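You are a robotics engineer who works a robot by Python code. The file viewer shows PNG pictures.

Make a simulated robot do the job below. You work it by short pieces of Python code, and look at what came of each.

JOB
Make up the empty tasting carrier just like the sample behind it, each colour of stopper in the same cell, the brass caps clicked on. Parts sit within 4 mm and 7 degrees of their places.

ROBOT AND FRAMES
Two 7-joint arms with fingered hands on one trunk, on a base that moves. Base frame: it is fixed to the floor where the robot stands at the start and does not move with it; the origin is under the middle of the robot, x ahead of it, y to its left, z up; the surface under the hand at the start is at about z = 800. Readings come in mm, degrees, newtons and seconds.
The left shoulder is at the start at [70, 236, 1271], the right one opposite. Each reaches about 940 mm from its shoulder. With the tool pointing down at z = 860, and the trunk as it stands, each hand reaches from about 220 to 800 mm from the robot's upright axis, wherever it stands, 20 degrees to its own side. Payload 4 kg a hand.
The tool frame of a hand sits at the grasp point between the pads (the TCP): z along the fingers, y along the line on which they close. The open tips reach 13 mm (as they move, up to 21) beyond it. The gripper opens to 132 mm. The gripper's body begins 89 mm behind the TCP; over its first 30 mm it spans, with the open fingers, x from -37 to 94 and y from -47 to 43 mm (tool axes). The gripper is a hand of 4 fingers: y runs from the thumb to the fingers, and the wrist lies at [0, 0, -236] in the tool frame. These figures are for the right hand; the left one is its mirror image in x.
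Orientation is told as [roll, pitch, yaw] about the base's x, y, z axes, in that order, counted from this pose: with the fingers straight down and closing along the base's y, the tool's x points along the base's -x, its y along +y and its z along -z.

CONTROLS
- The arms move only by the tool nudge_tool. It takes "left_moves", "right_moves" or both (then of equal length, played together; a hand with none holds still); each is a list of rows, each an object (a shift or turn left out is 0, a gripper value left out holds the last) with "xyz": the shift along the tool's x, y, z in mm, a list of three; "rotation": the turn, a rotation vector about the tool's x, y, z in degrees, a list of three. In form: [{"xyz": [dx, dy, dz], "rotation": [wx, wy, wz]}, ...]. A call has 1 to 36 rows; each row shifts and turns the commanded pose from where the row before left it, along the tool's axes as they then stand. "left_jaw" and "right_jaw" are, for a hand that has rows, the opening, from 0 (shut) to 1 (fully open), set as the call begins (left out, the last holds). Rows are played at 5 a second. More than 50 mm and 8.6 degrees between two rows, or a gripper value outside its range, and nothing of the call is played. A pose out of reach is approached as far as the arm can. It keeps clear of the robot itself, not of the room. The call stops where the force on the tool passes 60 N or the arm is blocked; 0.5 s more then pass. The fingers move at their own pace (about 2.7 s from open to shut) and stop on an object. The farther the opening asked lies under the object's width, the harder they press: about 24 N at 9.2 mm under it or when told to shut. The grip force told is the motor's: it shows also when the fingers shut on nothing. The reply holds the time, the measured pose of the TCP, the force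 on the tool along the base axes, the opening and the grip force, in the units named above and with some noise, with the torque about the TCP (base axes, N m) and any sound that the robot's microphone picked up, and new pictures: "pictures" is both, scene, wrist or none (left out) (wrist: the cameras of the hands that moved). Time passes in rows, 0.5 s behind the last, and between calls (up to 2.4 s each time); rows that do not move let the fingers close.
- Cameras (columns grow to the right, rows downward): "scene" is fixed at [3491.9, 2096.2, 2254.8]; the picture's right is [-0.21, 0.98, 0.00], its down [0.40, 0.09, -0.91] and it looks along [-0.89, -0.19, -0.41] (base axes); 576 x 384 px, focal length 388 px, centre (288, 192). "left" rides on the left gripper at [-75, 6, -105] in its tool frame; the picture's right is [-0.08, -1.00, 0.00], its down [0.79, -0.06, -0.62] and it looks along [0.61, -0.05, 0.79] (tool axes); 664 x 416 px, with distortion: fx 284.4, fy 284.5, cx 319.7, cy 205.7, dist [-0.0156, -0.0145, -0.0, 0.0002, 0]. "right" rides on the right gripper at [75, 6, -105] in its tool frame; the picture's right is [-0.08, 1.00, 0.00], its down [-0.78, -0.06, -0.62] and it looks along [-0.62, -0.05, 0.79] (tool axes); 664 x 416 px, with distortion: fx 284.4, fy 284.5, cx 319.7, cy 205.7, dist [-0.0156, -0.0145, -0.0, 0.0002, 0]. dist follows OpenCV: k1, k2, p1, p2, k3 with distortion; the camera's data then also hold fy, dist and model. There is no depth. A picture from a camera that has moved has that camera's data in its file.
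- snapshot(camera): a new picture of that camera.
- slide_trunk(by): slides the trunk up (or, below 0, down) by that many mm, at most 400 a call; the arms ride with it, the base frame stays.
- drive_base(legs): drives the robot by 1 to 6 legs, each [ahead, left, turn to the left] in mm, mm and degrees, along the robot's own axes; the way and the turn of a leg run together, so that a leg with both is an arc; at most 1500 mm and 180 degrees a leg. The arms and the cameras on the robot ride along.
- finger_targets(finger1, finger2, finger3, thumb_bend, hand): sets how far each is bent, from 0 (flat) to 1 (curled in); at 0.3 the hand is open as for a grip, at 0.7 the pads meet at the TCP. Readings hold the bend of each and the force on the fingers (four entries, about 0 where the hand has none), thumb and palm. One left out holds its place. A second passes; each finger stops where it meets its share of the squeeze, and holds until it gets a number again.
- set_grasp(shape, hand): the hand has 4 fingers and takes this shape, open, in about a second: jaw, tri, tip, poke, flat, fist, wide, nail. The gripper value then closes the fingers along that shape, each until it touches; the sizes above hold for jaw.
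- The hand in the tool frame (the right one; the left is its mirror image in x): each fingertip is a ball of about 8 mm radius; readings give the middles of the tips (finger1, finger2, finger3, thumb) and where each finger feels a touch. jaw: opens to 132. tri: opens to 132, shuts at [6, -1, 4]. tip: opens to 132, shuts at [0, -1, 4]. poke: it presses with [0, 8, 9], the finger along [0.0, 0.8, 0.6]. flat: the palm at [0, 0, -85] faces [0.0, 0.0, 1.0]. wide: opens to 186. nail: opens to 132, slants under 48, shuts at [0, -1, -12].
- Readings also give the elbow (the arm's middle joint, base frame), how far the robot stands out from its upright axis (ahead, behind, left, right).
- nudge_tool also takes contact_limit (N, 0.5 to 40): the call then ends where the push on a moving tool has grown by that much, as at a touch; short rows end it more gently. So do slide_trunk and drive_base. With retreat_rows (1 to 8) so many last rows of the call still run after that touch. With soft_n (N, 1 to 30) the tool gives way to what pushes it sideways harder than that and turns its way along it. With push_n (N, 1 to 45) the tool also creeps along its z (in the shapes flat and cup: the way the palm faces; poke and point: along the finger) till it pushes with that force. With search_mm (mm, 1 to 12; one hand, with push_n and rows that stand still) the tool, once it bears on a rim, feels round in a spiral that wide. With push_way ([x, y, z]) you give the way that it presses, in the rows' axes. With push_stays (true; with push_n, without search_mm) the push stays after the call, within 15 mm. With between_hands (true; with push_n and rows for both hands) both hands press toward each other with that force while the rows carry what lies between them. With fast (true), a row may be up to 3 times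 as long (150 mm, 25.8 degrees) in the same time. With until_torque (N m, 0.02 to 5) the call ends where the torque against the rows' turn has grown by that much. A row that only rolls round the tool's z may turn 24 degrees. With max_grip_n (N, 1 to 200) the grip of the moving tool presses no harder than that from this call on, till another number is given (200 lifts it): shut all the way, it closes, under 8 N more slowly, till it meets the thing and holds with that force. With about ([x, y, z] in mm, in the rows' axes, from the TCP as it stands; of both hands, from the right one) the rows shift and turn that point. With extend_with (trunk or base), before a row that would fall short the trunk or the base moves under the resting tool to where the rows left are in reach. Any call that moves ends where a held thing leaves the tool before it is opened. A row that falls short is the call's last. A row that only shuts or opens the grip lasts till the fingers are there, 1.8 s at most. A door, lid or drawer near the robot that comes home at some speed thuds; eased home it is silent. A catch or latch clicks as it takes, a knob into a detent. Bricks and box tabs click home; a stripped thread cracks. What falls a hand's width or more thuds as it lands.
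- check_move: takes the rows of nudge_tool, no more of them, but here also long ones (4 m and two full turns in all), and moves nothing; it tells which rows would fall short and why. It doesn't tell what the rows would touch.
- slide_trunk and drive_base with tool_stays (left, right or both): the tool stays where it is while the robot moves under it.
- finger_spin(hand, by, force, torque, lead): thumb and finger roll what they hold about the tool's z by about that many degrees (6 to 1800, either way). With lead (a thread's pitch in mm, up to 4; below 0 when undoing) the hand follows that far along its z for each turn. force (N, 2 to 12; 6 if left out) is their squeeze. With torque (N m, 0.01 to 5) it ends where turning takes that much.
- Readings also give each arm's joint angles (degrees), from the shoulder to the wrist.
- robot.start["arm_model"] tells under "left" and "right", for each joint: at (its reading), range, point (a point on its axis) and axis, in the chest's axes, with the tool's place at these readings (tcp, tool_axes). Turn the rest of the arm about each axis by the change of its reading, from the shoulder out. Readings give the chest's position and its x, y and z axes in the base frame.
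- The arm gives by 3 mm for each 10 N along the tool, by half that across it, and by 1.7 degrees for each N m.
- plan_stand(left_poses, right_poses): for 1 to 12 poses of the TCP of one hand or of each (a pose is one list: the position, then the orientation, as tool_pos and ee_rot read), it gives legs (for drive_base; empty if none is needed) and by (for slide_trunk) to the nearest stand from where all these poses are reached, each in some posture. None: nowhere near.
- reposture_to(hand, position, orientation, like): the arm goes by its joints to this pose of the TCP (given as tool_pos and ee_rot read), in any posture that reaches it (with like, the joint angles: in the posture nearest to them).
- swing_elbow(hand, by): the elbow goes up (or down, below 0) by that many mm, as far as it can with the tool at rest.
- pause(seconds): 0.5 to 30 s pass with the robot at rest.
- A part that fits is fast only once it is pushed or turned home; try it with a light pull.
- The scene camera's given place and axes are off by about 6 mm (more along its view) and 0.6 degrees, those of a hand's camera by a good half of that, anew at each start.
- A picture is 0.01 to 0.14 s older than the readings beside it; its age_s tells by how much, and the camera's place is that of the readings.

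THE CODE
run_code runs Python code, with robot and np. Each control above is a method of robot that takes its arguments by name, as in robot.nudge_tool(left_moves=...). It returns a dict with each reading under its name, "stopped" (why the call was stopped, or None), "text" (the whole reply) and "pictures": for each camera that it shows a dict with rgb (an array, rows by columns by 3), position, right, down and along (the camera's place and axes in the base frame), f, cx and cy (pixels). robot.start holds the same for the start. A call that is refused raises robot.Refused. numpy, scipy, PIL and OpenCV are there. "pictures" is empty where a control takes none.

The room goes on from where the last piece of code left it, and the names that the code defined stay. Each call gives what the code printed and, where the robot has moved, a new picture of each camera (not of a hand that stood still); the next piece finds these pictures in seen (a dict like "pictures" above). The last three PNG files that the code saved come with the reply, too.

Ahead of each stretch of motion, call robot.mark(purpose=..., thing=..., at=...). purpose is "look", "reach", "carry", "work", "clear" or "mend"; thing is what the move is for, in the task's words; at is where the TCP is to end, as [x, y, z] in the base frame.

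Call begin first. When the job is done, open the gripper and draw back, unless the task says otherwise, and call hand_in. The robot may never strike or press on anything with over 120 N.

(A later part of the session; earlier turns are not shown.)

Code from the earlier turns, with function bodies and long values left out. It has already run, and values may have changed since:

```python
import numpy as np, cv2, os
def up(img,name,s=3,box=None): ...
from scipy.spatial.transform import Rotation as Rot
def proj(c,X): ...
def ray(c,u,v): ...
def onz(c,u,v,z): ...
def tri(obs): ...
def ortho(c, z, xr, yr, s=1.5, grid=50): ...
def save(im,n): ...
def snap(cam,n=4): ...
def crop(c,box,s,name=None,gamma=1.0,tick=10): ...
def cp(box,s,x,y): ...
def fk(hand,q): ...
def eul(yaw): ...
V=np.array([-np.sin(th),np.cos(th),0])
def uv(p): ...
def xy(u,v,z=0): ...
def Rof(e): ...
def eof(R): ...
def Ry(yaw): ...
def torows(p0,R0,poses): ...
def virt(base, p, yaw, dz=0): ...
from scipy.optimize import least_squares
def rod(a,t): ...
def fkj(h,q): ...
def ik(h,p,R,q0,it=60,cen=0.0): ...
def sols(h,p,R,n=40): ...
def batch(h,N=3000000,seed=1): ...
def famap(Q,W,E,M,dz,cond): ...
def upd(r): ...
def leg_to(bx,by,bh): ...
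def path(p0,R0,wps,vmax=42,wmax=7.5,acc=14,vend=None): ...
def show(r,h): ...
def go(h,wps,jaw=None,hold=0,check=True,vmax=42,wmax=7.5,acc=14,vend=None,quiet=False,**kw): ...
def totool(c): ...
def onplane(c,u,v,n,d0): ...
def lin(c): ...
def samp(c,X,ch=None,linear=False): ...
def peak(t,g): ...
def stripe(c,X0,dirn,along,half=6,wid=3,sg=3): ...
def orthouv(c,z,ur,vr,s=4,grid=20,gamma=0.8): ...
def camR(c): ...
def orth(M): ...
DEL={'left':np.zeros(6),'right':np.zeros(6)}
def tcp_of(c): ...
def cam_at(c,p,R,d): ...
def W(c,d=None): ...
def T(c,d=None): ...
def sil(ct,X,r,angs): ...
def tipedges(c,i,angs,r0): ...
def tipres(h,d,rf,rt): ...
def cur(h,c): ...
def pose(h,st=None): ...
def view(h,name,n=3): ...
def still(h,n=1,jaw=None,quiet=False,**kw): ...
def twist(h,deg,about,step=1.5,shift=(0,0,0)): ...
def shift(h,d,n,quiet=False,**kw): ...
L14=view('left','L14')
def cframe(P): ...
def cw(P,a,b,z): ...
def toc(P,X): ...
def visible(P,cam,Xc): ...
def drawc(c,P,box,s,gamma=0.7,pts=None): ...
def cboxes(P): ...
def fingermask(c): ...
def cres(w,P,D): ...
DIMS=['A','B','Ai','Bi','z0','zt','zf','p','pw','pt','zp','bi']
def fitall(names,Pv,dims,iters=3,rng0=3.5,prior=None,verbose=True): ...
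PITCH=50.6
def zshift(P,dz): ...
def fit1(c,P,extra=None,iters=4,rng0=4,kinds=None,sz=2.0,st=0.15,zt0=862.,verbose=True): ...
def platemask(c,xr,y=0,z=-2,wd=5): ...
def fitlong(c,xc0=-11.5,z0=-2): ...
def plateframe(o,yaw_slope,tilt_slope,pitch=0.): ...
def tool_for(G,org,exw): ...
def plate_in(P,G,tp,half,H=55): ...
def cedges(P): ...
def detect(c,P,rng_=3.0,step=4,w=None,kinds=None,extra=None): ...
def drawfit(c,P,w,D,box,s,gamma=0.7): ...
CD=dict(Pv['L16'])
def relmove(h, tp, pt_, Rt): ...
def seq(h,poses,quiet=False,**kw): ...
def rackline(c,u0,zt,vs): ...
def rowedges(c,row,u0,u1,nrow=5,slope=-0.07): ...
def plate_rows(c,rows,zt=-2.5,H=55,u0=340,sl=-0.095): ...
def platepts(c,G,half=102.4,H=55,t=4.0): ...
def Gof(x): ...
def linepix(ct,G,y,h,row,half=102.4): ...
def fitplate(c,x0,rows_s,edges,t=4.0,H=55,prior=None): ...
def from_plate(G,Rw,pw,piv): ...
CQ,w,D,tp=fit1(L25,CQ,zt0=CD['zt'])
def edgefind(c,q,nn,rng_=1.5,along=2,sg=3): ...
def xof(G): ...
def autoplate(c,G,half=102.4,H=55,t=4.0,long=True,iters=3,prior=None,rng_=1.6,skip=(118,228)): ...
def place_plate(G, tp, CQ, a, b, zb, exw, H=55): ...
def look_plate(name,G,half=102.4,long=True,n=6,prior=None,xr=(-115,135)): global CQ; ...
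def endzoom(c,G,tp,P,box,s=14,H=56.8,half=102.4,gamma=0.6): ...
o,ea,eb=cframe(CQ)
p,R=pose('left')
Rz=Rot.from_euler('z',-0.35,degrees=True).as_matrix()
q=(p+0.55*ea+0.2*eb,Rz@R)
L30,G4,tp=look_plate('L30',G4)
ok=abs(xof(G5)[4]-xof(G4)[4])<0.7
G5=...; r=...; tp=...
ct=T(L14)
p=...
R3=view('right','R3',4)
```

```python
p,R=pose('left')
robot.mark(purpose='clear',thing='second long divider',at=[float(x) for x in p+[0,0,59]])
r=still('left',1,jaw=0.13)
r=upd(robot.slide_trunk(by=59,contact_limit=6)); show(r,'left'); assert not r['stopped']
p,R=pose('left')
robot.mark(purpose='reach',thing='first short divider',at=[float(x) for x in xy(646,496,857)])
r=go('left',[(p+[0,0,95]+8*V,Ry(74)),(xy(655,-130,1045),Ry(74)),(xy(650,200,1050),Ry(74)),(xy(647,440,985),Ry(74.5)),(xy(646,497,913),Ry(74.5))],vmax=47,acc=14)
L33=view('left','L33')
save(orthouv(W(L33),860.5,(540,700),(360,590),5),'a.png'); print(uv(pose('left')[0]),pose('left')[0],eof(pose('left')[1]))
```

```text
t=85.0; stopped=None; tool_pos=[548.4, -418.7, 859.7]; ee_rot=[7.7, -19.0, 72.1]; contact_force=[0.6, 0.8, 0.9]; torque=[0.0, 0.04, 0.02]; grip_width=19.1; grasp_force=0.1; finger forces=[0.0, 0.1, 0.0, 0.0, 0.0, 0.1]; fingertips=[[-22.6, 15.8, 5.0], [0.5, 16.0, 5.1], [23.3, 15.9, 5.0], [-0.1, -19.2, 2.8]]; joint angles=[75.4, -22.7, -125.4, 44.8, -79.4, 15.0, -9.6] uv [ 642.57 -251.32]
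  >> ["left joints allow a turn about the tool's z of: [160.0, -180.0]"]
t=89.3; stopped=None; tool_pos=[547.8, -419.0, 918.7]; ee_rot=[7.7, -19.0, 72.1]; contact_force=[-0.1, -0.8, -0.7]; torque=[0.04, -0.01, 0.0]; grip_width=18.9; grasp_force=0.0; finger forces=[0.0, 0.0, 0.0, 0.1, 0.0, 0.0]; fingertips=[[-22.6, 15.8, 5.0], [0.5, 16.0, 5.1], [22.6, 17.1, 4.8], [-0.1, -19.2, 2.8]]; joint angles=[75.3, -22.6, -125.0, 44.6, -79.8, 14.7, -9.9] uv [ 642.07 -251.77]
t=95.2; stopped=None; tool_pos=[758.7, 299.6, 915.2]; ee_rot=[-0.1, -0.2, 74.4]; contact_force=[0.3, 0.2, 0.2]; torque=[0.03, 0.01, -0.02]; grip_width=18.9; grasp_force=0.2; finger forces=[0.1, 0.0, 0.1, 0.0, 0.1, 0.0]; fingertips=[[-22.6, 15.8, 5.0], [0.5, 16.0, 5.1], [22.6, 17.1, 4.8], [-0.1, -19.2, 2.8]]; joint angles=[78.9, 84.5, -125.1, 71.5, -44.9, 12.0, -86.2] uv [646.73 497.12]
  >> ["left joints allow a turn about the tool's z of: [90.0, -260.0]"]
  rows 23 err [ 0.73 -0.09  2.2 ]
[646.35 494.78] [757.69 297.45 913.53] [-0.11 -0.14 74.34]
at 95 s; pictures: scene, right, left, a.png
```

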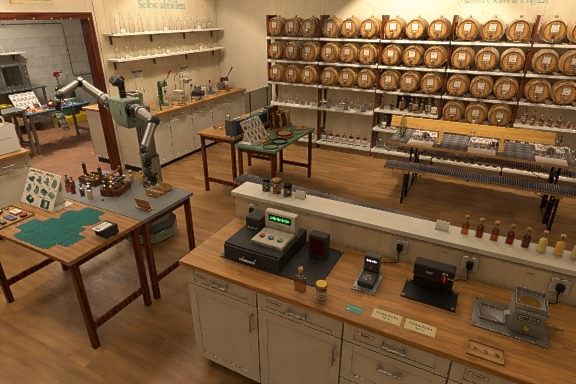

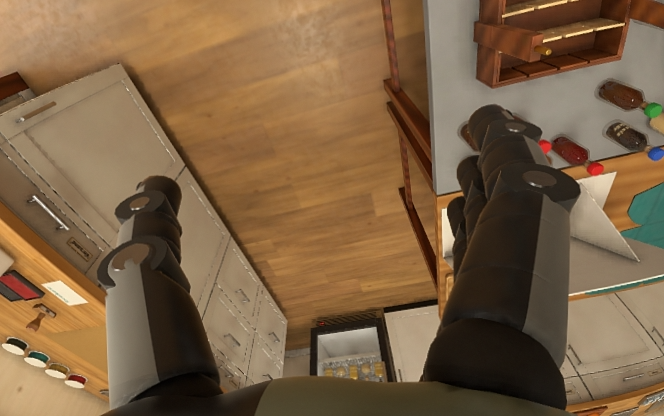

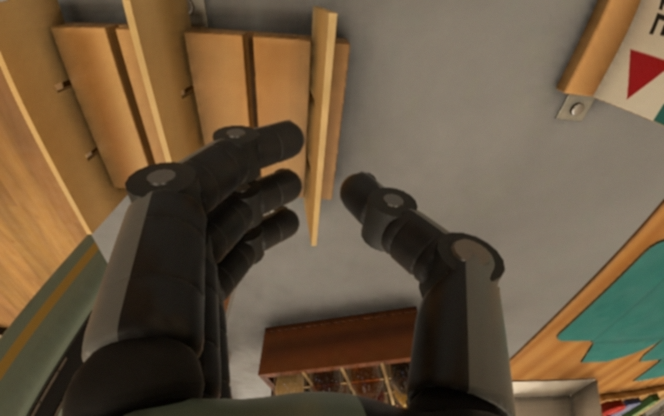

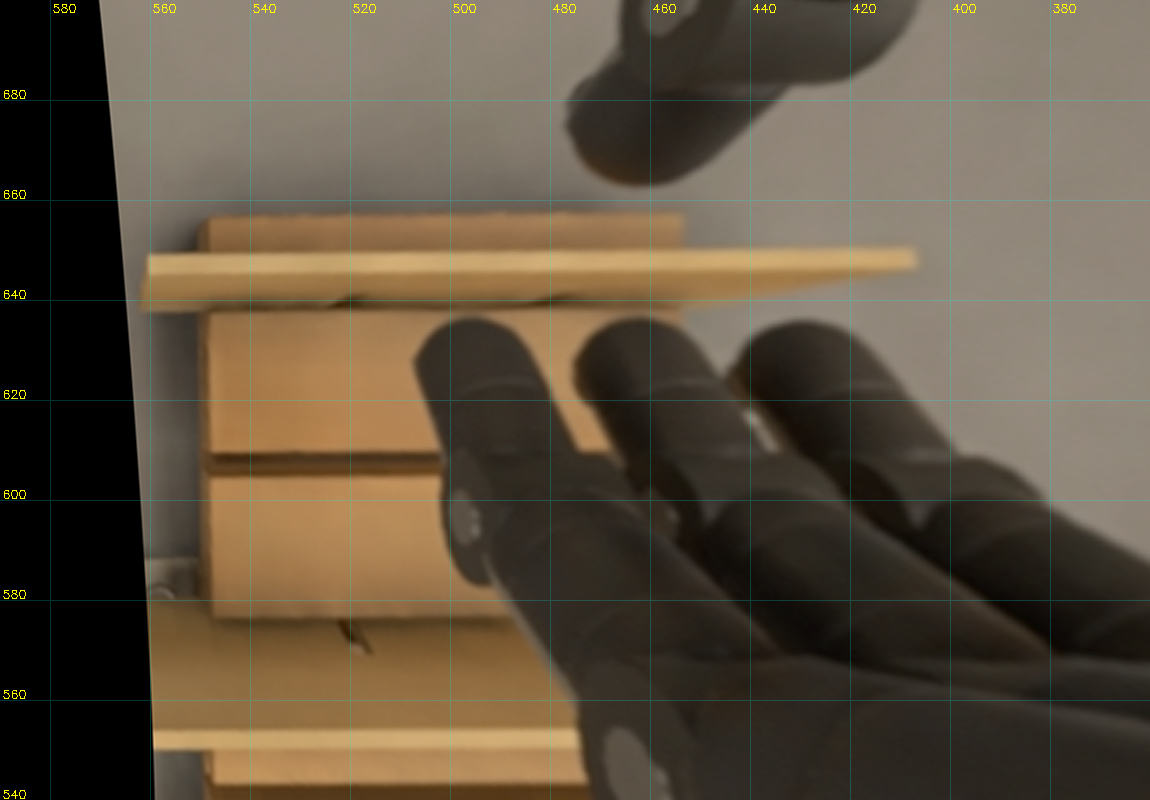

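```python
k,n=rackline(L33,647.7,860.5,[555,545,535,525,515,505,495,470,455,442,430,420,412]);print(k,n)
yw=74-np.degrees(np.arctan(k[0])) if n>5 else 74.5
r=go('left',[(xy(645.5,497.4,885),Ry(yw)),(xy(645.5,497.4,858),Ry(yw))],acc=8,vmax=20,contact_limit=5)
assert not r['stopped']
r=go('left',[(xy(640.5,497.4,858),Ry(yw))],jaw=0.012,max_grip_n=9,acc=1.5,vmax=2,hold=3); print(r.get('left_touch'))
L34=view('left','L34'); print(uv(pose('left')[0]),pose('left')[0],eof(pose('left')[1]))
crop(L34,(160,0,500,340),3,'a.png',0.8,20)
```

```text
[ -0.01 651.57] 13
t=97.8; stopped=None; tool_pos=[758.4, 302.4, 858.2]; ee_rot=[0.0, -0.1, 74.8]; contact_force=[0.1, -0.2, -0.8]; torque=[-0.02, -0.02, 0.03]; grip_width=18.9; grasp_force=0.0; finger forces=[0.1, 0.0, 0.1, 0.0, 0.1, 0.1]; fingertips=[[-22.6, 15.8, 5.0], [0.5, 16.0, 5.1], [22.6, 17.1, 4.8], [-0.1, -19.2, 2.8]]; joint angles=[67.1, 76.2, -126.7, 63.0, -32.4, 17.7, -79.8] uv [645.67 499.73]
  >> ["left joints allow a turn about the tool's z of: [100.0, -270.0]"]
  rows 5 err [0.8  2.19 0.2 ]
t=99.5; stopped=None; tool_pos=[752.9, 302.6, 857.8]; ee_rot=[0.1, 0.0, 74.4]; contact_force=[-0.9, 0.0, 0.7]; torque=[0.04, -0.03, 0.01]; grip_width=1.9; grasp_force=9.3; finger forces=[2.9, 2.4, 2.1, 0.0, 7.1, 0.0]; fingertips=[[-23.0, 5.8, 4.4], [0.4, 5.9, 5.0], [23.0, 7.0, 4.3], [1.0, -10.6, 3.3]]; joint angles=[67.2, 76.9, -126.7, 64.3, -32.4, 16.8, -80.2] uv [640.33 498.41]
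  >> ["left joints allow a turn about the tool's z of: [100.0, -270.0]"]
  rows 7 err [ 0.11  1.01 -0.2 ]
[[-22.6, 0.3, 6.1], [0.5, 0.1, 4.2], [23.0, -0.4, 5.1], [0.6, -4.1, 3.2]]
[639.83 498.4 ] [752.42 302.73 857.56] [ 0.25 -0.09 74.4 ]
at 100 s; pictures: scene, left, a.png
```

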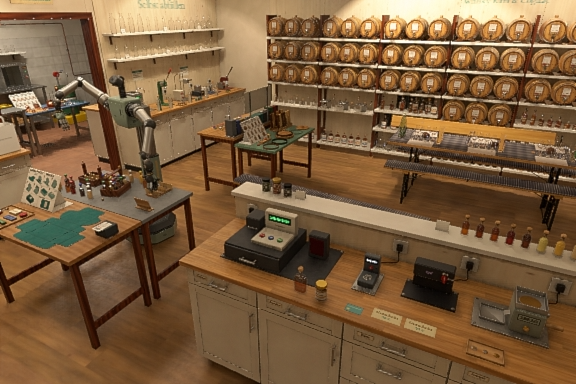

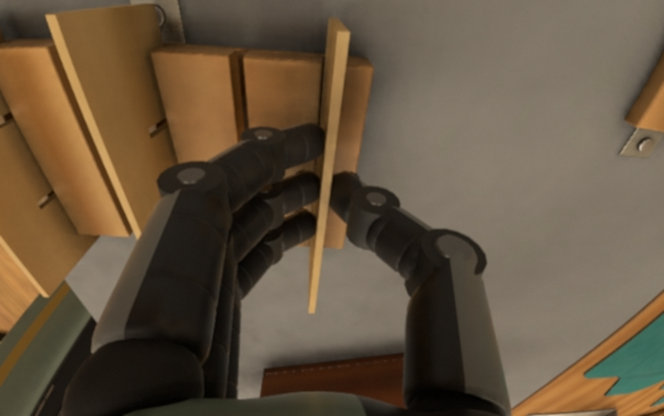

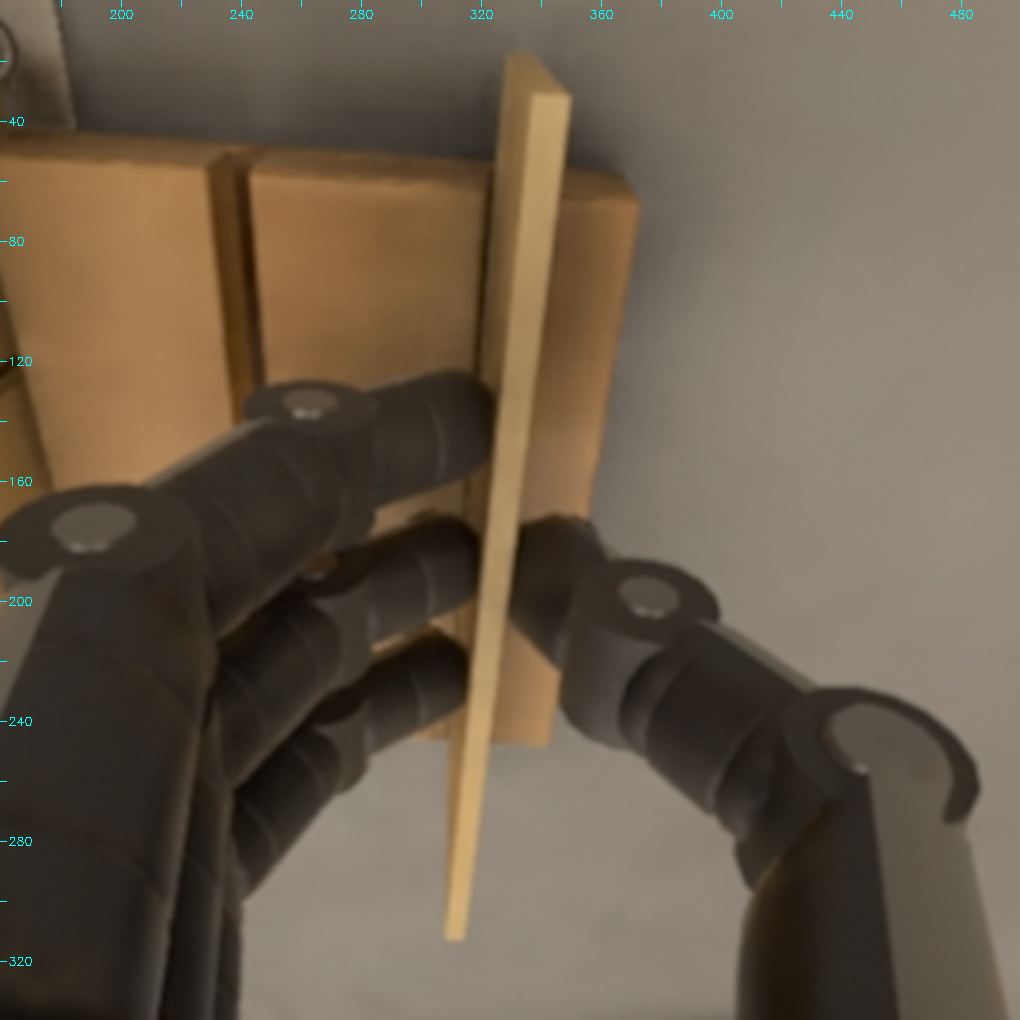

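```python
def autoshort(c,G,half,H=56.,t=4.0,iters=4,prior=None,rng_=2.0,skip=(118,228),free=False,verbose=True):
    ct=T(c);x=np.r_[xof(G),half,H]
    for it in range(iters):
        G=Gof(x);M=[];half,H=x[6:]
        camy=((ct['position']-G[0])@G[1])[1]
        lines=[(1,0),(-1,0)]
        if camy<-t/2-1.6: lines.append((-1,1))
        if camy>t/2+1.6: lines.append((1,1))
        def add(Xn,dirn,rg,al,sg,tag):
            X=Xn*[half,1,H];q=proj(ct,G[1]@X+G[0])
            if q[1]<4 or skip[0]<q[1]<skip[1] or q[1]>380: return
            d=proj(ct,G[1]@(X+dirn)+G[0])-q;d/=np.linalg.norm(d);nn=np.array([-d[1],d[0]])
            k,st=edgefind(c,q,nn,rg,al)
            if k is not None and st>7: M.append((Xn,q+k*nn,nn,sg,tag))
        for side,h in lines:
            for s in np.arange(-half+2,half-2,3.):
                if h==1 and min(abs(s-k*PITCH/2) for k in(-1,1))<6: continue
                add(np.array([s/half,side*t/2,h]),[1,0,0],rng_,2,0.3,(side,h))
        add(np.array([1,0,0.]),[0,1,0],3,1,0.15,'far'); add(np.array([-1,0,0.]),[0,1,0],3,2,0.15,'nt'); add(np.array([-1,0,1.]),[0,1,0],3,1,0.15,'nb')
        for h in (0.25,0.4,0.55,0.7):
            for side in(1,-1): add(np.array([-1,side*t/2,h]),[0,0,1],rng_,1,0.4,('e',side))
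        XX=np.array([m[0] for m in M]);QQ=np.array([m[1] for m in M]);NN=np.array([m[2] for m in M]);SS=np.array([m[3] for m in M])
        def res(x):
            G=Gof(x);o=((proj(ct,(XX*[x[6],1,x[7]])@G[1].T+G[0])-QQ)*NN).sum(1)/SS
            return np.r_[o,[(x[i]-v)/s for i,v,s in (prior or [])],[] if free else [(x[6]-half)/1e-3,(x[7]-H)/1e-3]]
        f=least_squares(res,x,loss='soft_l1');x=f.x
    from collections import defaultdict
    dd=defaultdict(list)
    for m,e in zip(M,f.fun): dd[m[4]].append(e*m[3])
    if verbose: print('plate',x,'camy',round(camy,2),{k:(len(v),round(float(np.mean(v)),2),round(float(np.std(v)),2)) for k,v in dd.items()})
    return Gof(x)
def drawplate(c,G,half,box,s,H=56,gamma=0.7):
    im=crop(c,box,s,None,gamma);ct=T(c)
    for a,b in [((-1,y,h),(1,y,h)) for y in(-2,2) for h in(0,1)]+[((e,y,0),(e,y,1)) for e in(-1,1) for y in(-2,2)]+[((e,-2,h),(e,2,h)) for e in(-1,1) for h in(0,1)]:
        X=np.linspace(a,b,30)*[half,1,H]
        for q in proj(ct,X@G[1].T+G[0]): cv2.circle(im,tuple(((q-box[:2]+.5)*s).astype(int).tolist()),1,(0,0,255),-1)
    return im
Gs=autoshort(L34,Gof([14.8,-2.2,-2.9,-1,0,0.5]),77,free=True,prior=[(2,-2.9,0.01),(7,56,0.01)],rng_=3)
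save(np.hstack([drawplate(L34,Gs,77,(310,10,370,90),10),drawplate(L34,Gs,77,(290,240,350,320),10)]),'b.png')
robot.mark(purpose='carry',thing='first short divider',at=[float(x) for x in cw(CQ,14.8,0,868)])
p,R=pose('left'); tg=cw(CQ,14.8,1,CQ['zt']+20+54)
r=go('left',[(p+[0,0,30],R),(p+[0,0,85],R),(xy(655,380,1020),Ry(60)),(xy(665,200,1075),Ry(35)),(xy(680,-130,1072),Ry(-10)),(tg+[0,0,90],Ry(-16.4)),(tg,Ry(-16.4))],vmax=46,acc=12)
L35=view('left','L35',6)
crop(L35,(100,0,560,400),3,'a.png',0.7,20)
```

```text
plate [13.07 -1.95 -2.9  -1.76  0.65  0.56 77.56 56.  ] camy 10.95 {(1, 0): (33, 0.03, 0.12), (-1, 0): (33, -0.02, 0.07), (1, 1): (17, -0.77, 1.41), 'far': (1, 0.0, 0.0), 'nt': (1, -0.01, 0.0), ('e', -1): (4, -0.06, 0.16), ('e', 1): (1, 2.53, 0.0)}
t=104.8; stopped=None; tool_pos=[591.3, -417.9, 941.3]; ee_rot=[-0.2, 0.0, -16.5]; contact_force=[-0.4, 0.3, 0.1]; torque=[-0.02, -0.04, 0.0]; grip_width=1.9; grasp_force=8.6; finger forces=[2.4, 2.4, 2.0, 0.0, 6.9, 0.0]; fingertips=[[-23.0, 5.8, 4.4], [0.4, 5.9, 5.0], [23.0, 7.0, 4.3], [1.0, -10.6, 3.3]]; joint angles=[84.0, 1.9, -118.2, 80.5, -60.7, -1.6, -89.8] uv [ 683.58 -238.73]
  >> ["left joints allow a turn about the tool's z of: [100.0, -270.0]"]
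  rows 24 err [-1.68 -1.46  4.55]
at 105 s; pictures: scene, left, b.png, a.png
```

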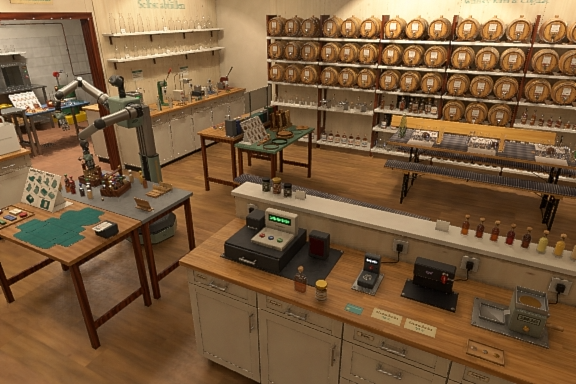

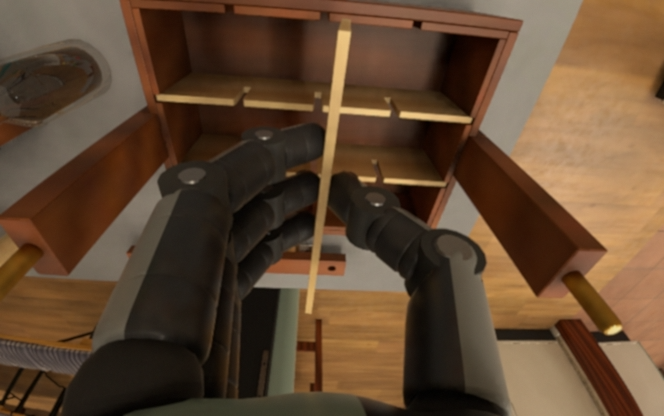

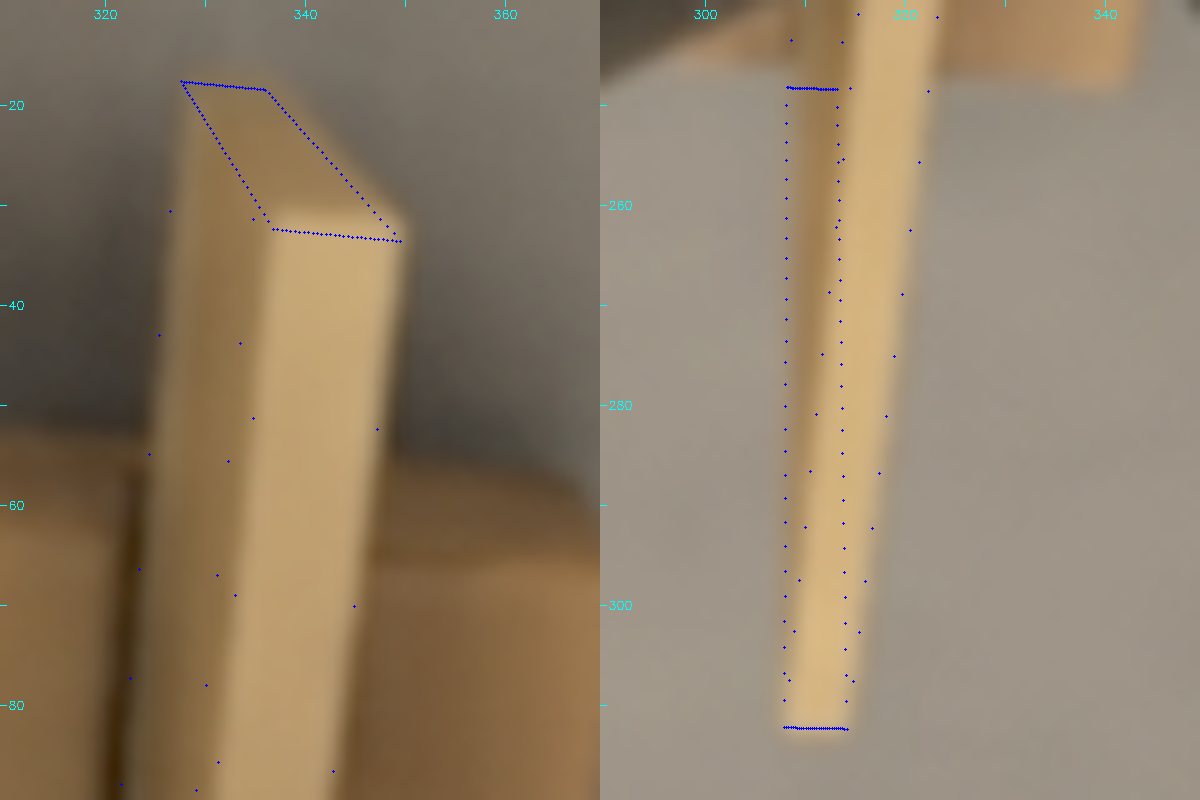

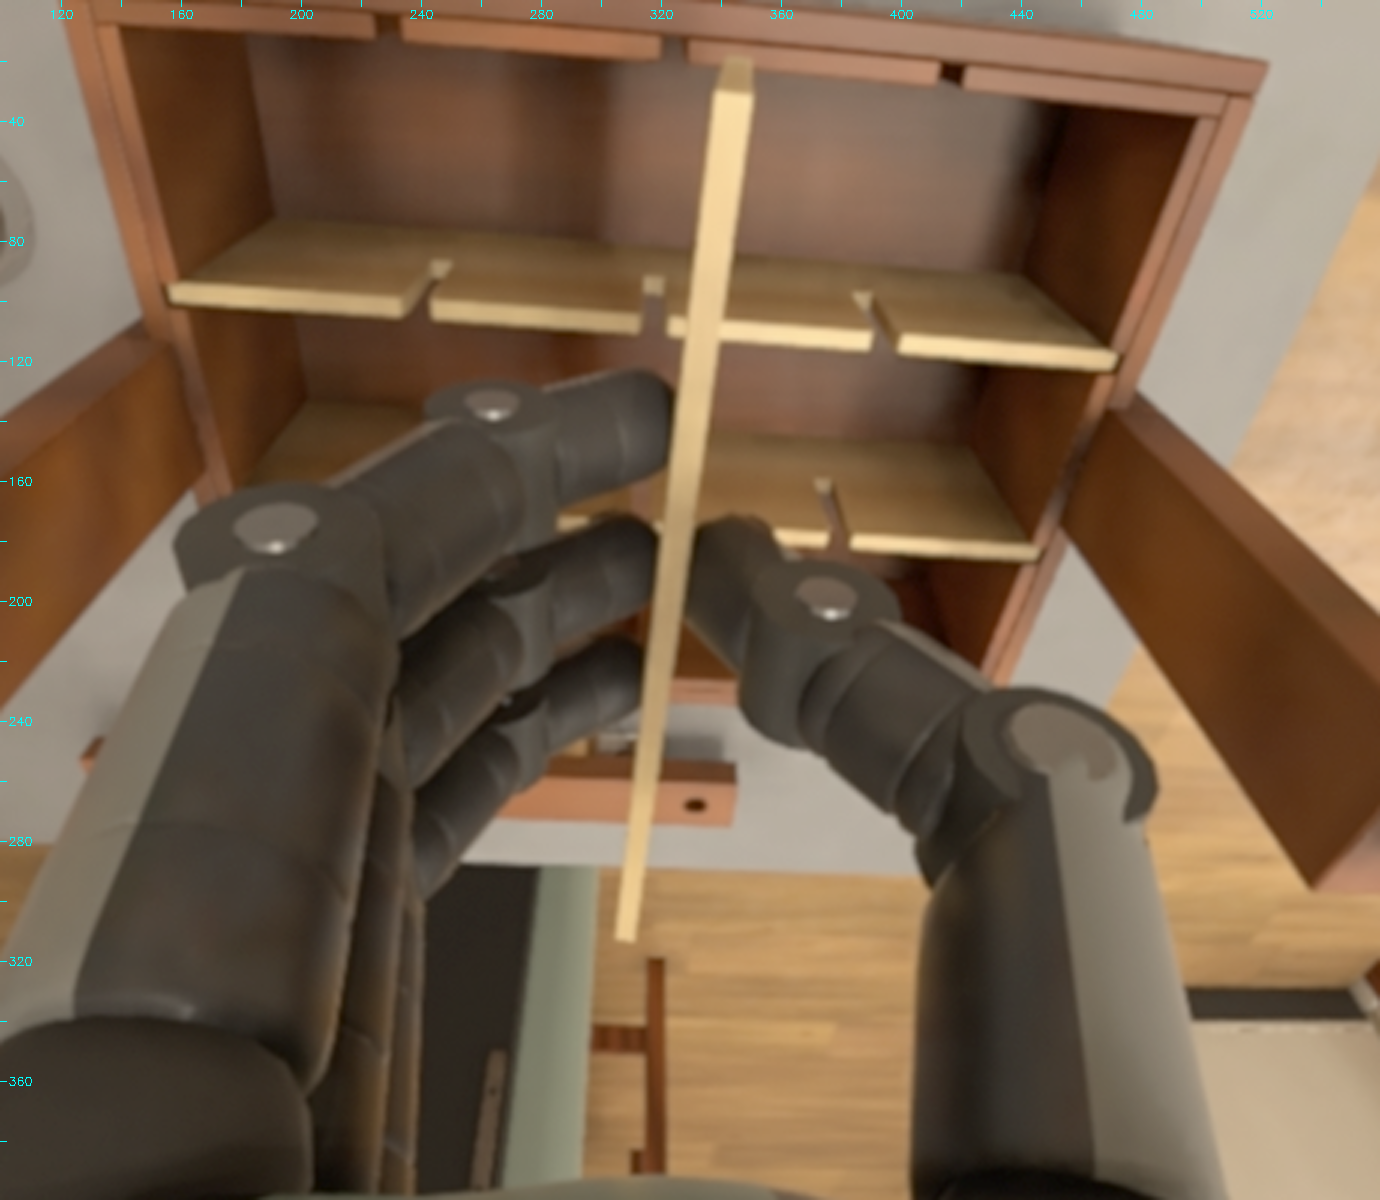

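```python
_=autoshort(L34,Gs,77,free=True,prior=[(2,-2.9,0.01),(7,56,0.01),(4,0.1,0.01)],rng_=2)
L35['fm']=fingermask(L35)|platemask(L35,(-66,93),y=-2,wd=6)
CQ,w,D,tp=fit1(L35,CQ,zt0=CD['zt'])
save(drawfit(L35,CQ,w,D,(100,0,640,340),3),'a.png')
Pv={'L35':dict(CQ),'L16':dict(CQ,x=578.75,y=-413,yaw=-16.59),'L25':dict(CQ,x=579.3,y=-413,yaw=-16.41),'L22':dict(CQ,x=577.64,y=-413.97,yaw=-16.43)}
Pv,Ds=fitall(list(Pv),Pv,DIMS+['g'],iters=3,prior={'p':(PITCH,0.002),'z0':(797.5,0.1)})
Gs=autoshort(L35,Gof([13.5,-2.2,-2.9,4.3,0.3,0.8]),77.1,rng_=3)
save(np.hstack([drawplate(L35,Gs,77.1,(310,0,370,80),10),drawplate(L35,Gs,77.1,(290,240,350,320),10)]),'b.png')
X=plate_in(CQ,Gs,tp,77.1,56);X[:,2]-=CQ['zt'];print(X)
```

```text
plate [13.67 -1.95 -2.9  -1.46  0.1   0.5  78.19 56.  ] camy 10.47 {(1, 0): (33, 0.03, 0.11), (-1, 0): (33, -0.03, 0.07), (1, 1): (14, 0.04, 0.15), 'far': (1, -0.0, 0.0), 'nt': (1, -0.16, 0.0), ('e', -1): (4, 0.62, 0.07)}
carrier [ 578.51 -413.51  -16.49] zt 863.04 tilt [-0.12 -0.23] n 370 rms 0.52
{'A': 83.81, 'B': 108.92, 'Ai': 73.97, 'Bi': 99.27, 'z0': 797.5, 'zt': 862.9, 'zf': 805.49, 'p': 50.6, 'pw': 15.64, 'pt': 13.22, 'zp': 969.27, 'bi': 103.68, 'g': 4.78}
L35 245 [ 578.68 -413.23  -16.44   -0.     -0.03   -0.23] rms 0.49
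L16 288 [ 578.9  -412.9   -16.57   -0.01    0.1    -0.14] rms 0.38
L25 238 [ 579.34 -412.65  -16.41   -0.72    0.21    0.  ] rms 0.3
L22 312 [ 577.63 -414.05  -16.42    0.77    0.      0.  ] rms 0.4
plate [12.33 -0.98 -3.81  4.76  0.81  1.38 77.1  56.  ] camy -0.13 {(1, 0): (33, -0.02, 0.16), (-1, 0): (33, 0.03, 0.09), 'far': (1, -0.01, 0.0), 'nt': (1, -0.01, 0.0), ('e', 1): (4, -0.04, 0.1), ('e', -1): (4, 0.09, 0.09)}
[[ 78.18  -4.91  80.15]
 [-75.97  -1.17  81.44]
 [ 77.59  -9.77  24.36]
 [-76.56  -6.03  25.66]]
at 105 s; pictures: a.png, b.png
```

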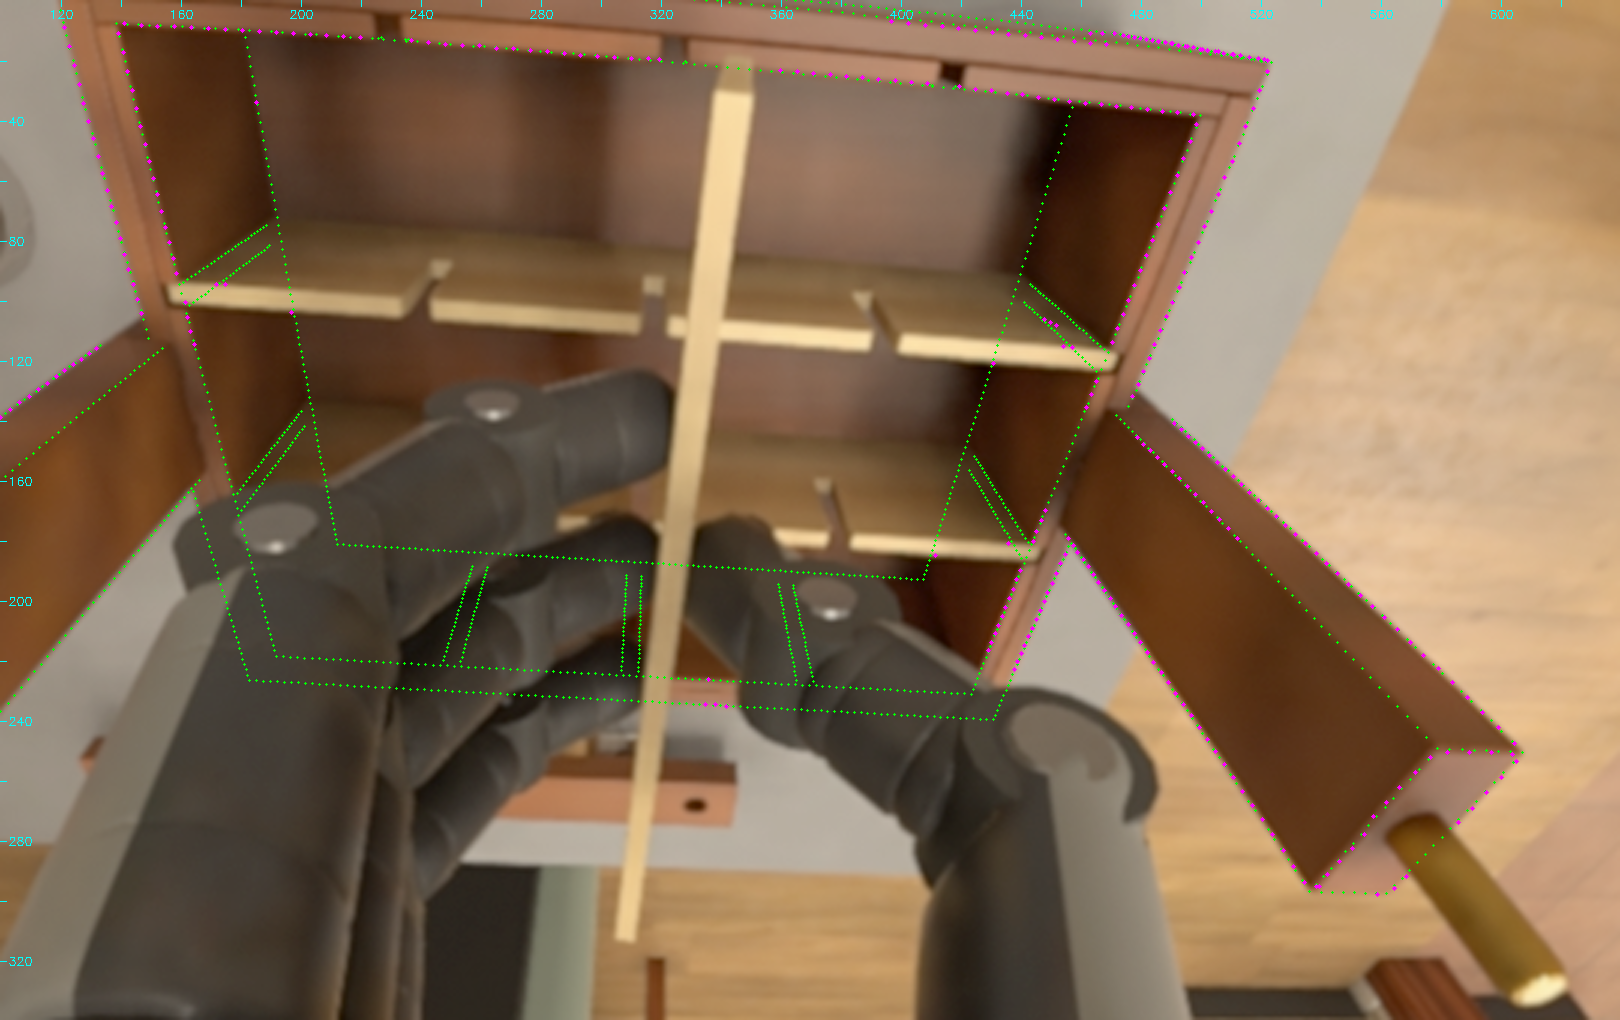

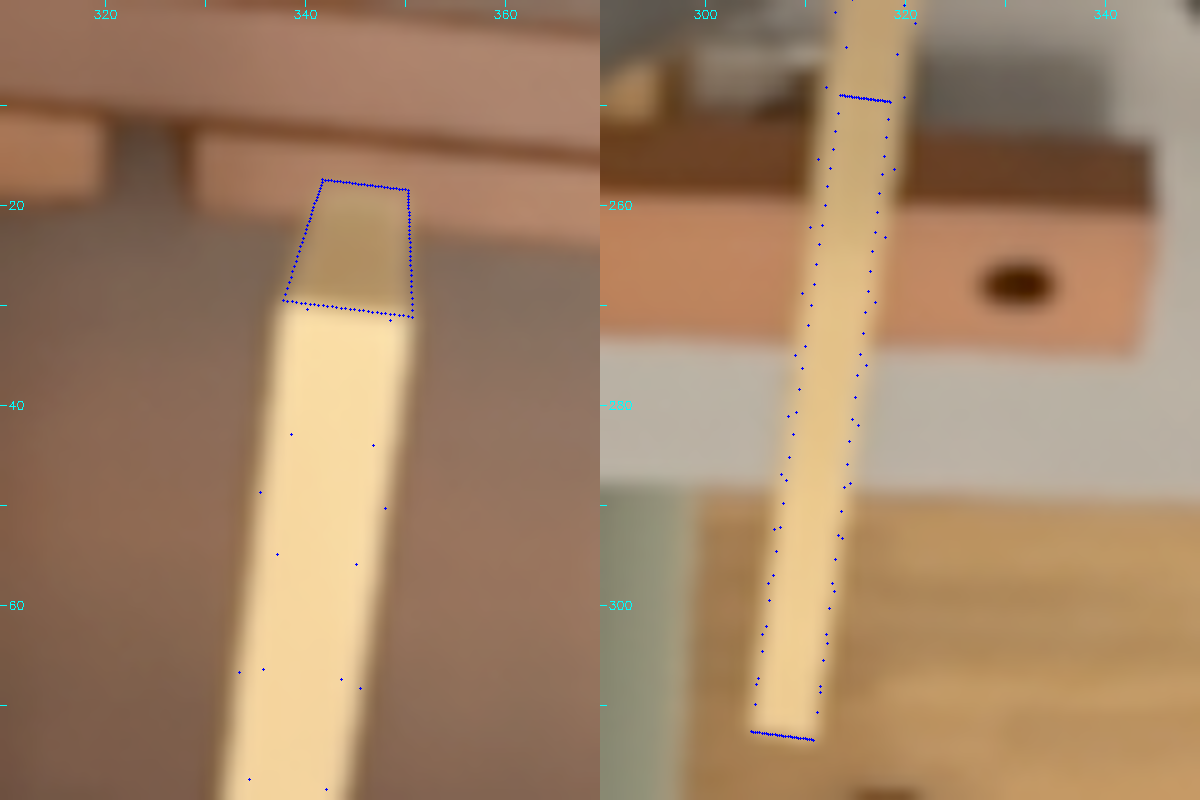

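```python
_ced1=cedges
def cedges(P):
    E=_ced1(P); p,g,Ai,zt=[P[k] for k in('p','g','Ai','zt')]
    for s in(1,-1):
        for q in(1,-1):
            for k in(-1,0,1):
                for rep in range(3): E.append(('gre',(s*(Ai+1.2),k*p+q*g/2,zt),(s*(Ai+3.6),k*p+q*g/2,zt),(0,q,0)))
    return E
CD=dict(Pv['L35']);CD['g']=4.9; CQ=dict(CD)
HS=77.1
def look_short(name,G,n=6,zoom=True,prior=[(4,0.3,0.4)]):
    global CQ
    c=view('left',name,n); G2=autoshort(c,G,HS,prior=prior)
    ct=T(c);m=np.zeros((416,664),np.uint8)
    cv2.fillConvexPoly(m,cv2.convexHull(proj(ct,platepts(c,G2,HS+1,56,7.5)).astype(np.int32)),1)
    c['fm']=fingermask(c)|m
    CQ,w,D,tp=fit1(c,CQ,zt0=CD['zt'])
    X=plate_in(CQ,G2,tp,HS,56);X[:,2]-=CQ['zt'];print(X)
    if zoom:
        q=proj(ct,G2[0]+G2[1]@[-HS,0,56]).astype(int); box=(q[0]-25,0,q[0]+25,50)
        a=crop(c,box,14,None,0.7); b=drawfit(c,CQ,w,D,box,14)
        for e in proj(ct,np.linspace([-HS,-2,56],[-HS,2,56],12)@G2[1].T+G2[0]): cv2.circle(b,tuple(((e-box[:2]+.5)*14).astype(int).tolist()),2,(0,0,255),-1)
        save(np.hstack([a,b]),'a.png')
    return c,G2,tp
CQ,w,D,tp=fit1(L35,CQ,zt0=CD['zt']); Gs=autoshort(L35,Gs,HS,prior=[(4,0.3,0.4)])
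o,ea,eb=cframe(CQ)
q=place_plate(Gs,tp,CQ,0,0,CQ['zt']+4,-ea,56)
r=go('left',[(q[0]+[0,0,6],q[1]),q],acc=5,vmax=10,wmax=3,hold=1,contact_limit=3)
L36,Gs,tp=look_short('L36',Gs)
```

```text
carrier [ 578.71 -413.61  -16.5 ] zt 862.87 tilt [-0.15 -0.29] n 400 rms 0.51
plate [12.29 -0.97 -4.02  4.77  0.66  1.37 77.1  56.  ] camy -0.14 {(1, 0): (33, -0.01, 0.16), (-1, 0): (33, 0.02, 0.09), 'far': (1, -0.0, 0.0), 'nt': (1, -0.02, 0.0), ('e', 1): (4, -0.09, 0.11), ('e', -1): (4, 0.14, 0.08)}
t=106.7; stopped=None; tool_pos=[591.8, -413.5, 921.5]; ee_rot=[4.8, -0.6, -15.3]; contact_force=[-1.1, -0.1, 0.3]; torque=[0.01, 0.01, 0.04]; grip_width=1.9; grasp_force=9.0; finger forces=[3.0, 2.3, 2.6, 0.0, 7.7, 0.0]; fingertips=[[-22.8, 5.9, 5.6], [0.4, 5.9, 5.0], [23.0, 7.0, 4.3], [1.0, -10.6, 3.3]]; joint angles=[81.8, -3.1, -120.5, 73.9, -63.6, -0.6, -89.1] uv [ 682.85 -234.36]
  >> ["left joints allow a turn about the tool's z of: [100.0, -270.0]"]
  rows 5 err [1.48 1.76 1.97]
plate [12.42 -0.95 -3.62  4.66  0.28  1.97 77.1  56.  ] camy 0.96 {(1, 0): (33, -0.08, 0.15), (-1, 0): (33, 0.07, 0.11), 'far': (1, -0.03, 0.0), 'nt': (1, -0.02, 0.0), 'nb': (1, -0.01, 0.0), ('e', 1): (4, -0.28, 0.18), ('e', -1): (4, 0.31, 0.22)}
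carrier [ 579.98 -413.4   -16.45] zt 861.95 tilt [-0.12 -0.4 ] n 407 rms 0.52
[[ 77.11   0.02  60.08]
 [-77.06   2.18  58.53]
 [ 77.68   0.21   4.09]
 [-76.5    2.37   2.54]]
at 107 s; pictures: scene, left, a.png
```

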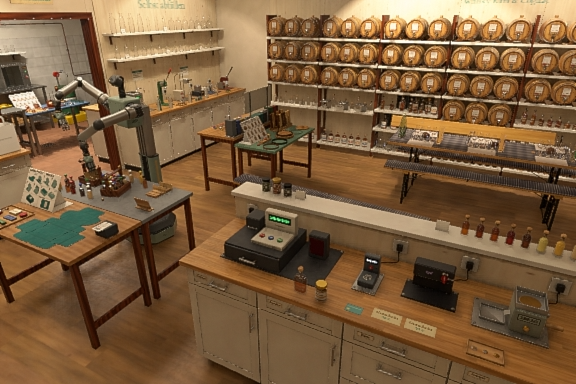

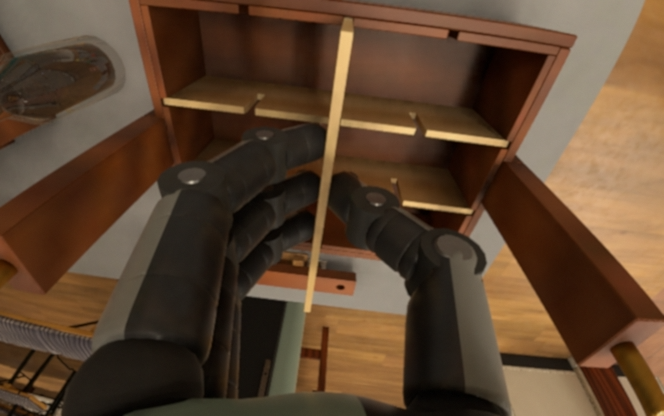

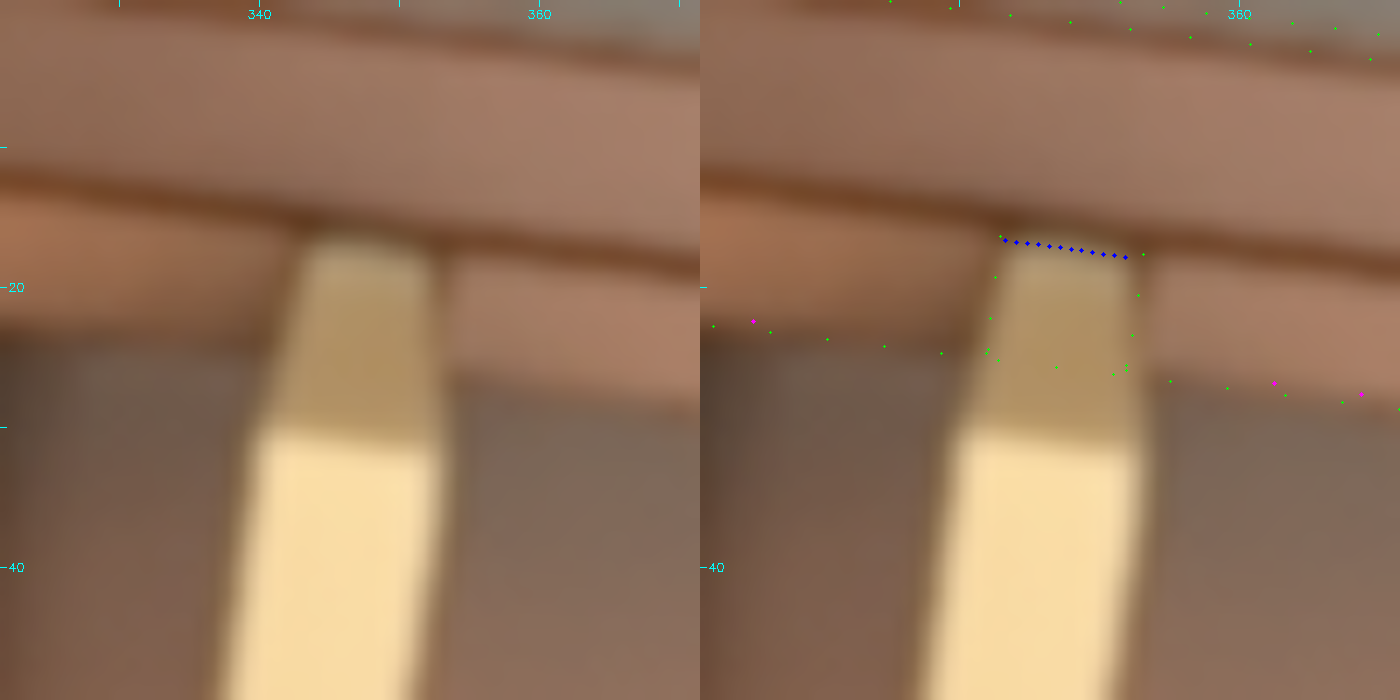

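```python
f=least_squares(lambda x:np.r_[tipres('left',x[:6],x[6],x[7])/0.8,x[:3]/3,x[3]/0.1,(x[4]+0.13)/0.02,(x[5]-0.1)/0.15],[0]*6+[8,9.3],loss='soft_l1'); print(f.x,DEL['left']); DEL['left']=f.x[:6].copy()
Gs=autoshort(L36,Gs,HS,prior=[(4,0.3,0.4)]); CQ,w,D,tp=fit1(L36,CQ,zt0=CD['zt'])
X=plate_in(CQ,Gs,tp,HS,56);X[:,2]-=CQ['zt'];print(X)
o,ea,eb=cframe(CQ)
q=place_plate(Gs,tp,CQ,0,0,CQ['zt']+2.5,-ea,56)
r=seq('left',[q,q],contact_limit=2)
L37,Gs,tp=look_short('L37',Gs)
```

```text
[ 0.02 -0.47  0.38 -0.02 -0.13  0.19  7.42  9.34] [-0.47 -0.82  0.74 -0.16  0.13  0.24]
plate [12.44 -0.93 -3.59  4.8   0.02  1.93 77.1  56.  ] camy 0.95 {(1, 0): (33, -0.08, 0.15), (-1, 0): (33, 0.07, 0.11), 'far': (1, -0.03, 0.0), 'nt': (1, -0.01, 0.0), 'nb': (1, -0.02, 0.0), ('e', 1): (4, -0.28, 0.18), ('e', -1): (4, 0.31, 0.22)}
carrier [ 579.55 -413.09  -16.43] zt 862.35 tilt [ 0.06 -0.18] n 406 rms 0.52
[[ 77.12   0.07  60.06]
 [-77.06   2.21  58.52]
 [ 77.68   0.23   4.06]
 [-76.5    2.37   2.53]]
t=107.3; stopped=None; tool_pos=[590.8, -413.8, 918.9]; ee_rot=[4.8, 0.0, -14.4]; contact_force=[0.4, -0.4, -0.4]; torque=[0.0, 0.02, -0.05]; grip_width=1.9; grasp_force=9.1; finger forces=[2.5, 2.4, 2.3, 0.0, 7.2, 0.1]; fingertips=[[-23.4, 5.4, 5.5], [0.4, 5.9, 5.0], [23.0, 7.0, 4.3], [1.0, -10.6, 3.3]]; joint angles=[81.5, -3.1, -120.3, 73.2, -63.6, -0.1, -89.0] uv [ 681.97 -234.92]
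  >> ["left joints allow a turn about the tool's z of: [100.0, -270.0]"]
plate [12.42 -0.98 -3.57  5.22  0.15  1.32 77.1  56.  ] camy -0.69 {(1, 0): (33, -0.08, 0.12), (-1, 0): (33, 0.08, 0.1), 'far': (1, -0.04, 0.0), 'nt': (1, -0.01, 0.0), 'nb': (1, 0.04, 0.0), ('e', 1): (4, 0.06, 0.03), ('e', -1): (4, -0.09, 0.08)}
carrier [ 578.46 -412.71  -16.41] zt 864.15 tilt [ 0.17 -0.24] n 379 rms 0.58
[[ 77.04   1.23  57.99]
 [-77.15  -0.43  58.08]
 [ 77.01   0.8    1.99]
 [-77.18  -0.86   2.08]]
at 107 s; pictures: scene, a.png
```

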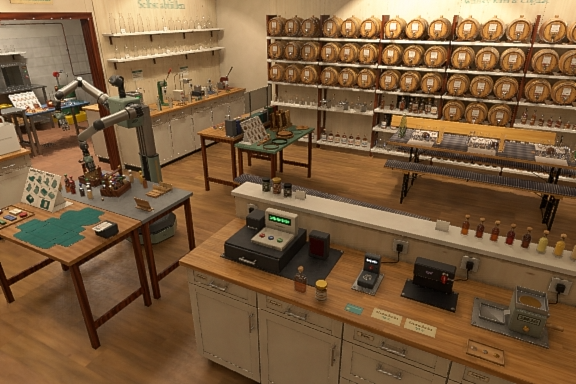

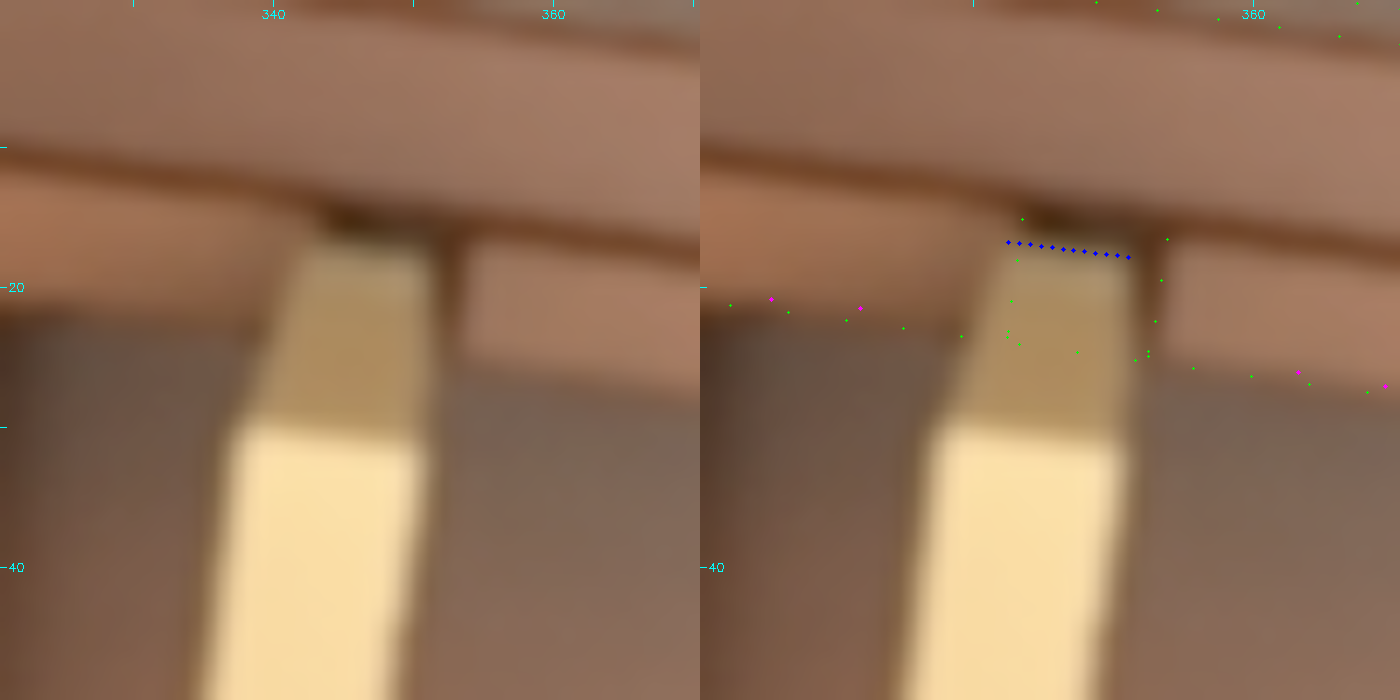

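```python
o,ea,eb=cframe(CQ)
q=place_plate(Gs,tp,CQ,0,0,CQ['zt'],-ea,56)
r=seq('left',[(q[0]-[0,0,d],q[1]) for d in (-1.8,-1.5,-0.5,0.5,1.5,2)],contact_limit=2)
L38,Gs,tp=look_short('L38',Gs,prior=[(4,0.2,1.0)])
```

```text
t=108.8; stopped=None; tool_pos=[590.4, -413.2, 915.9]; ee_rot=[4.6, -0.1, -15.1]; contact_force=[-0.2, -0.4, -0.4]; torque=[-0.01, -0.02, -0.01]; grip_width=1.9; grasp_force=9.1; finger forces=[2.4, 2.4, 2.5, 0.0, 7.1, 0.0]; fingertips=[[-23.4, 5.4, 5.5], [0.4, 5.9, 5.0], [23.0, 7.0, 4.3], [1.0, -10.6, 3.3]]; joint angles=[81.2, -3.4, -120.7, 72.6, -63.3, 0.0, -89.7] uv [ 681.42 -234.46]
  >> ["left joints allow a turn about the tool's z of: [100.0, -270.0]"]
plate [12.43 -0.99 -3.5   5.18  0.2   1.26 77.1  56.  ] camy -0.7 {(1, 0): (33, -0.08, 0.14), (-1, 0): (33, 0.08, 0.12), 'far': (1, -0.04, 0.0), 'nt': (1, -0.01, 0.0), 'nb': (1, 0.04, 0.0), ('e', 1): (4, 0.02, 0.12), ('e', -1): (4, -0.02, 0.12)}
carrier [ 577.63 -412.28  -16.43] zt 863.62 tilt [ 0.08 -0.06] n 360 rms 0.57
[[ 77.25   0.83  54.29]
 [-76.95   0.3   54.7 ]
 [ 77.1    0.52  -1.71]
 [-77.1   -0.01  -1.3 ]]
at 109 s; pictures: scene, left, a.png
```

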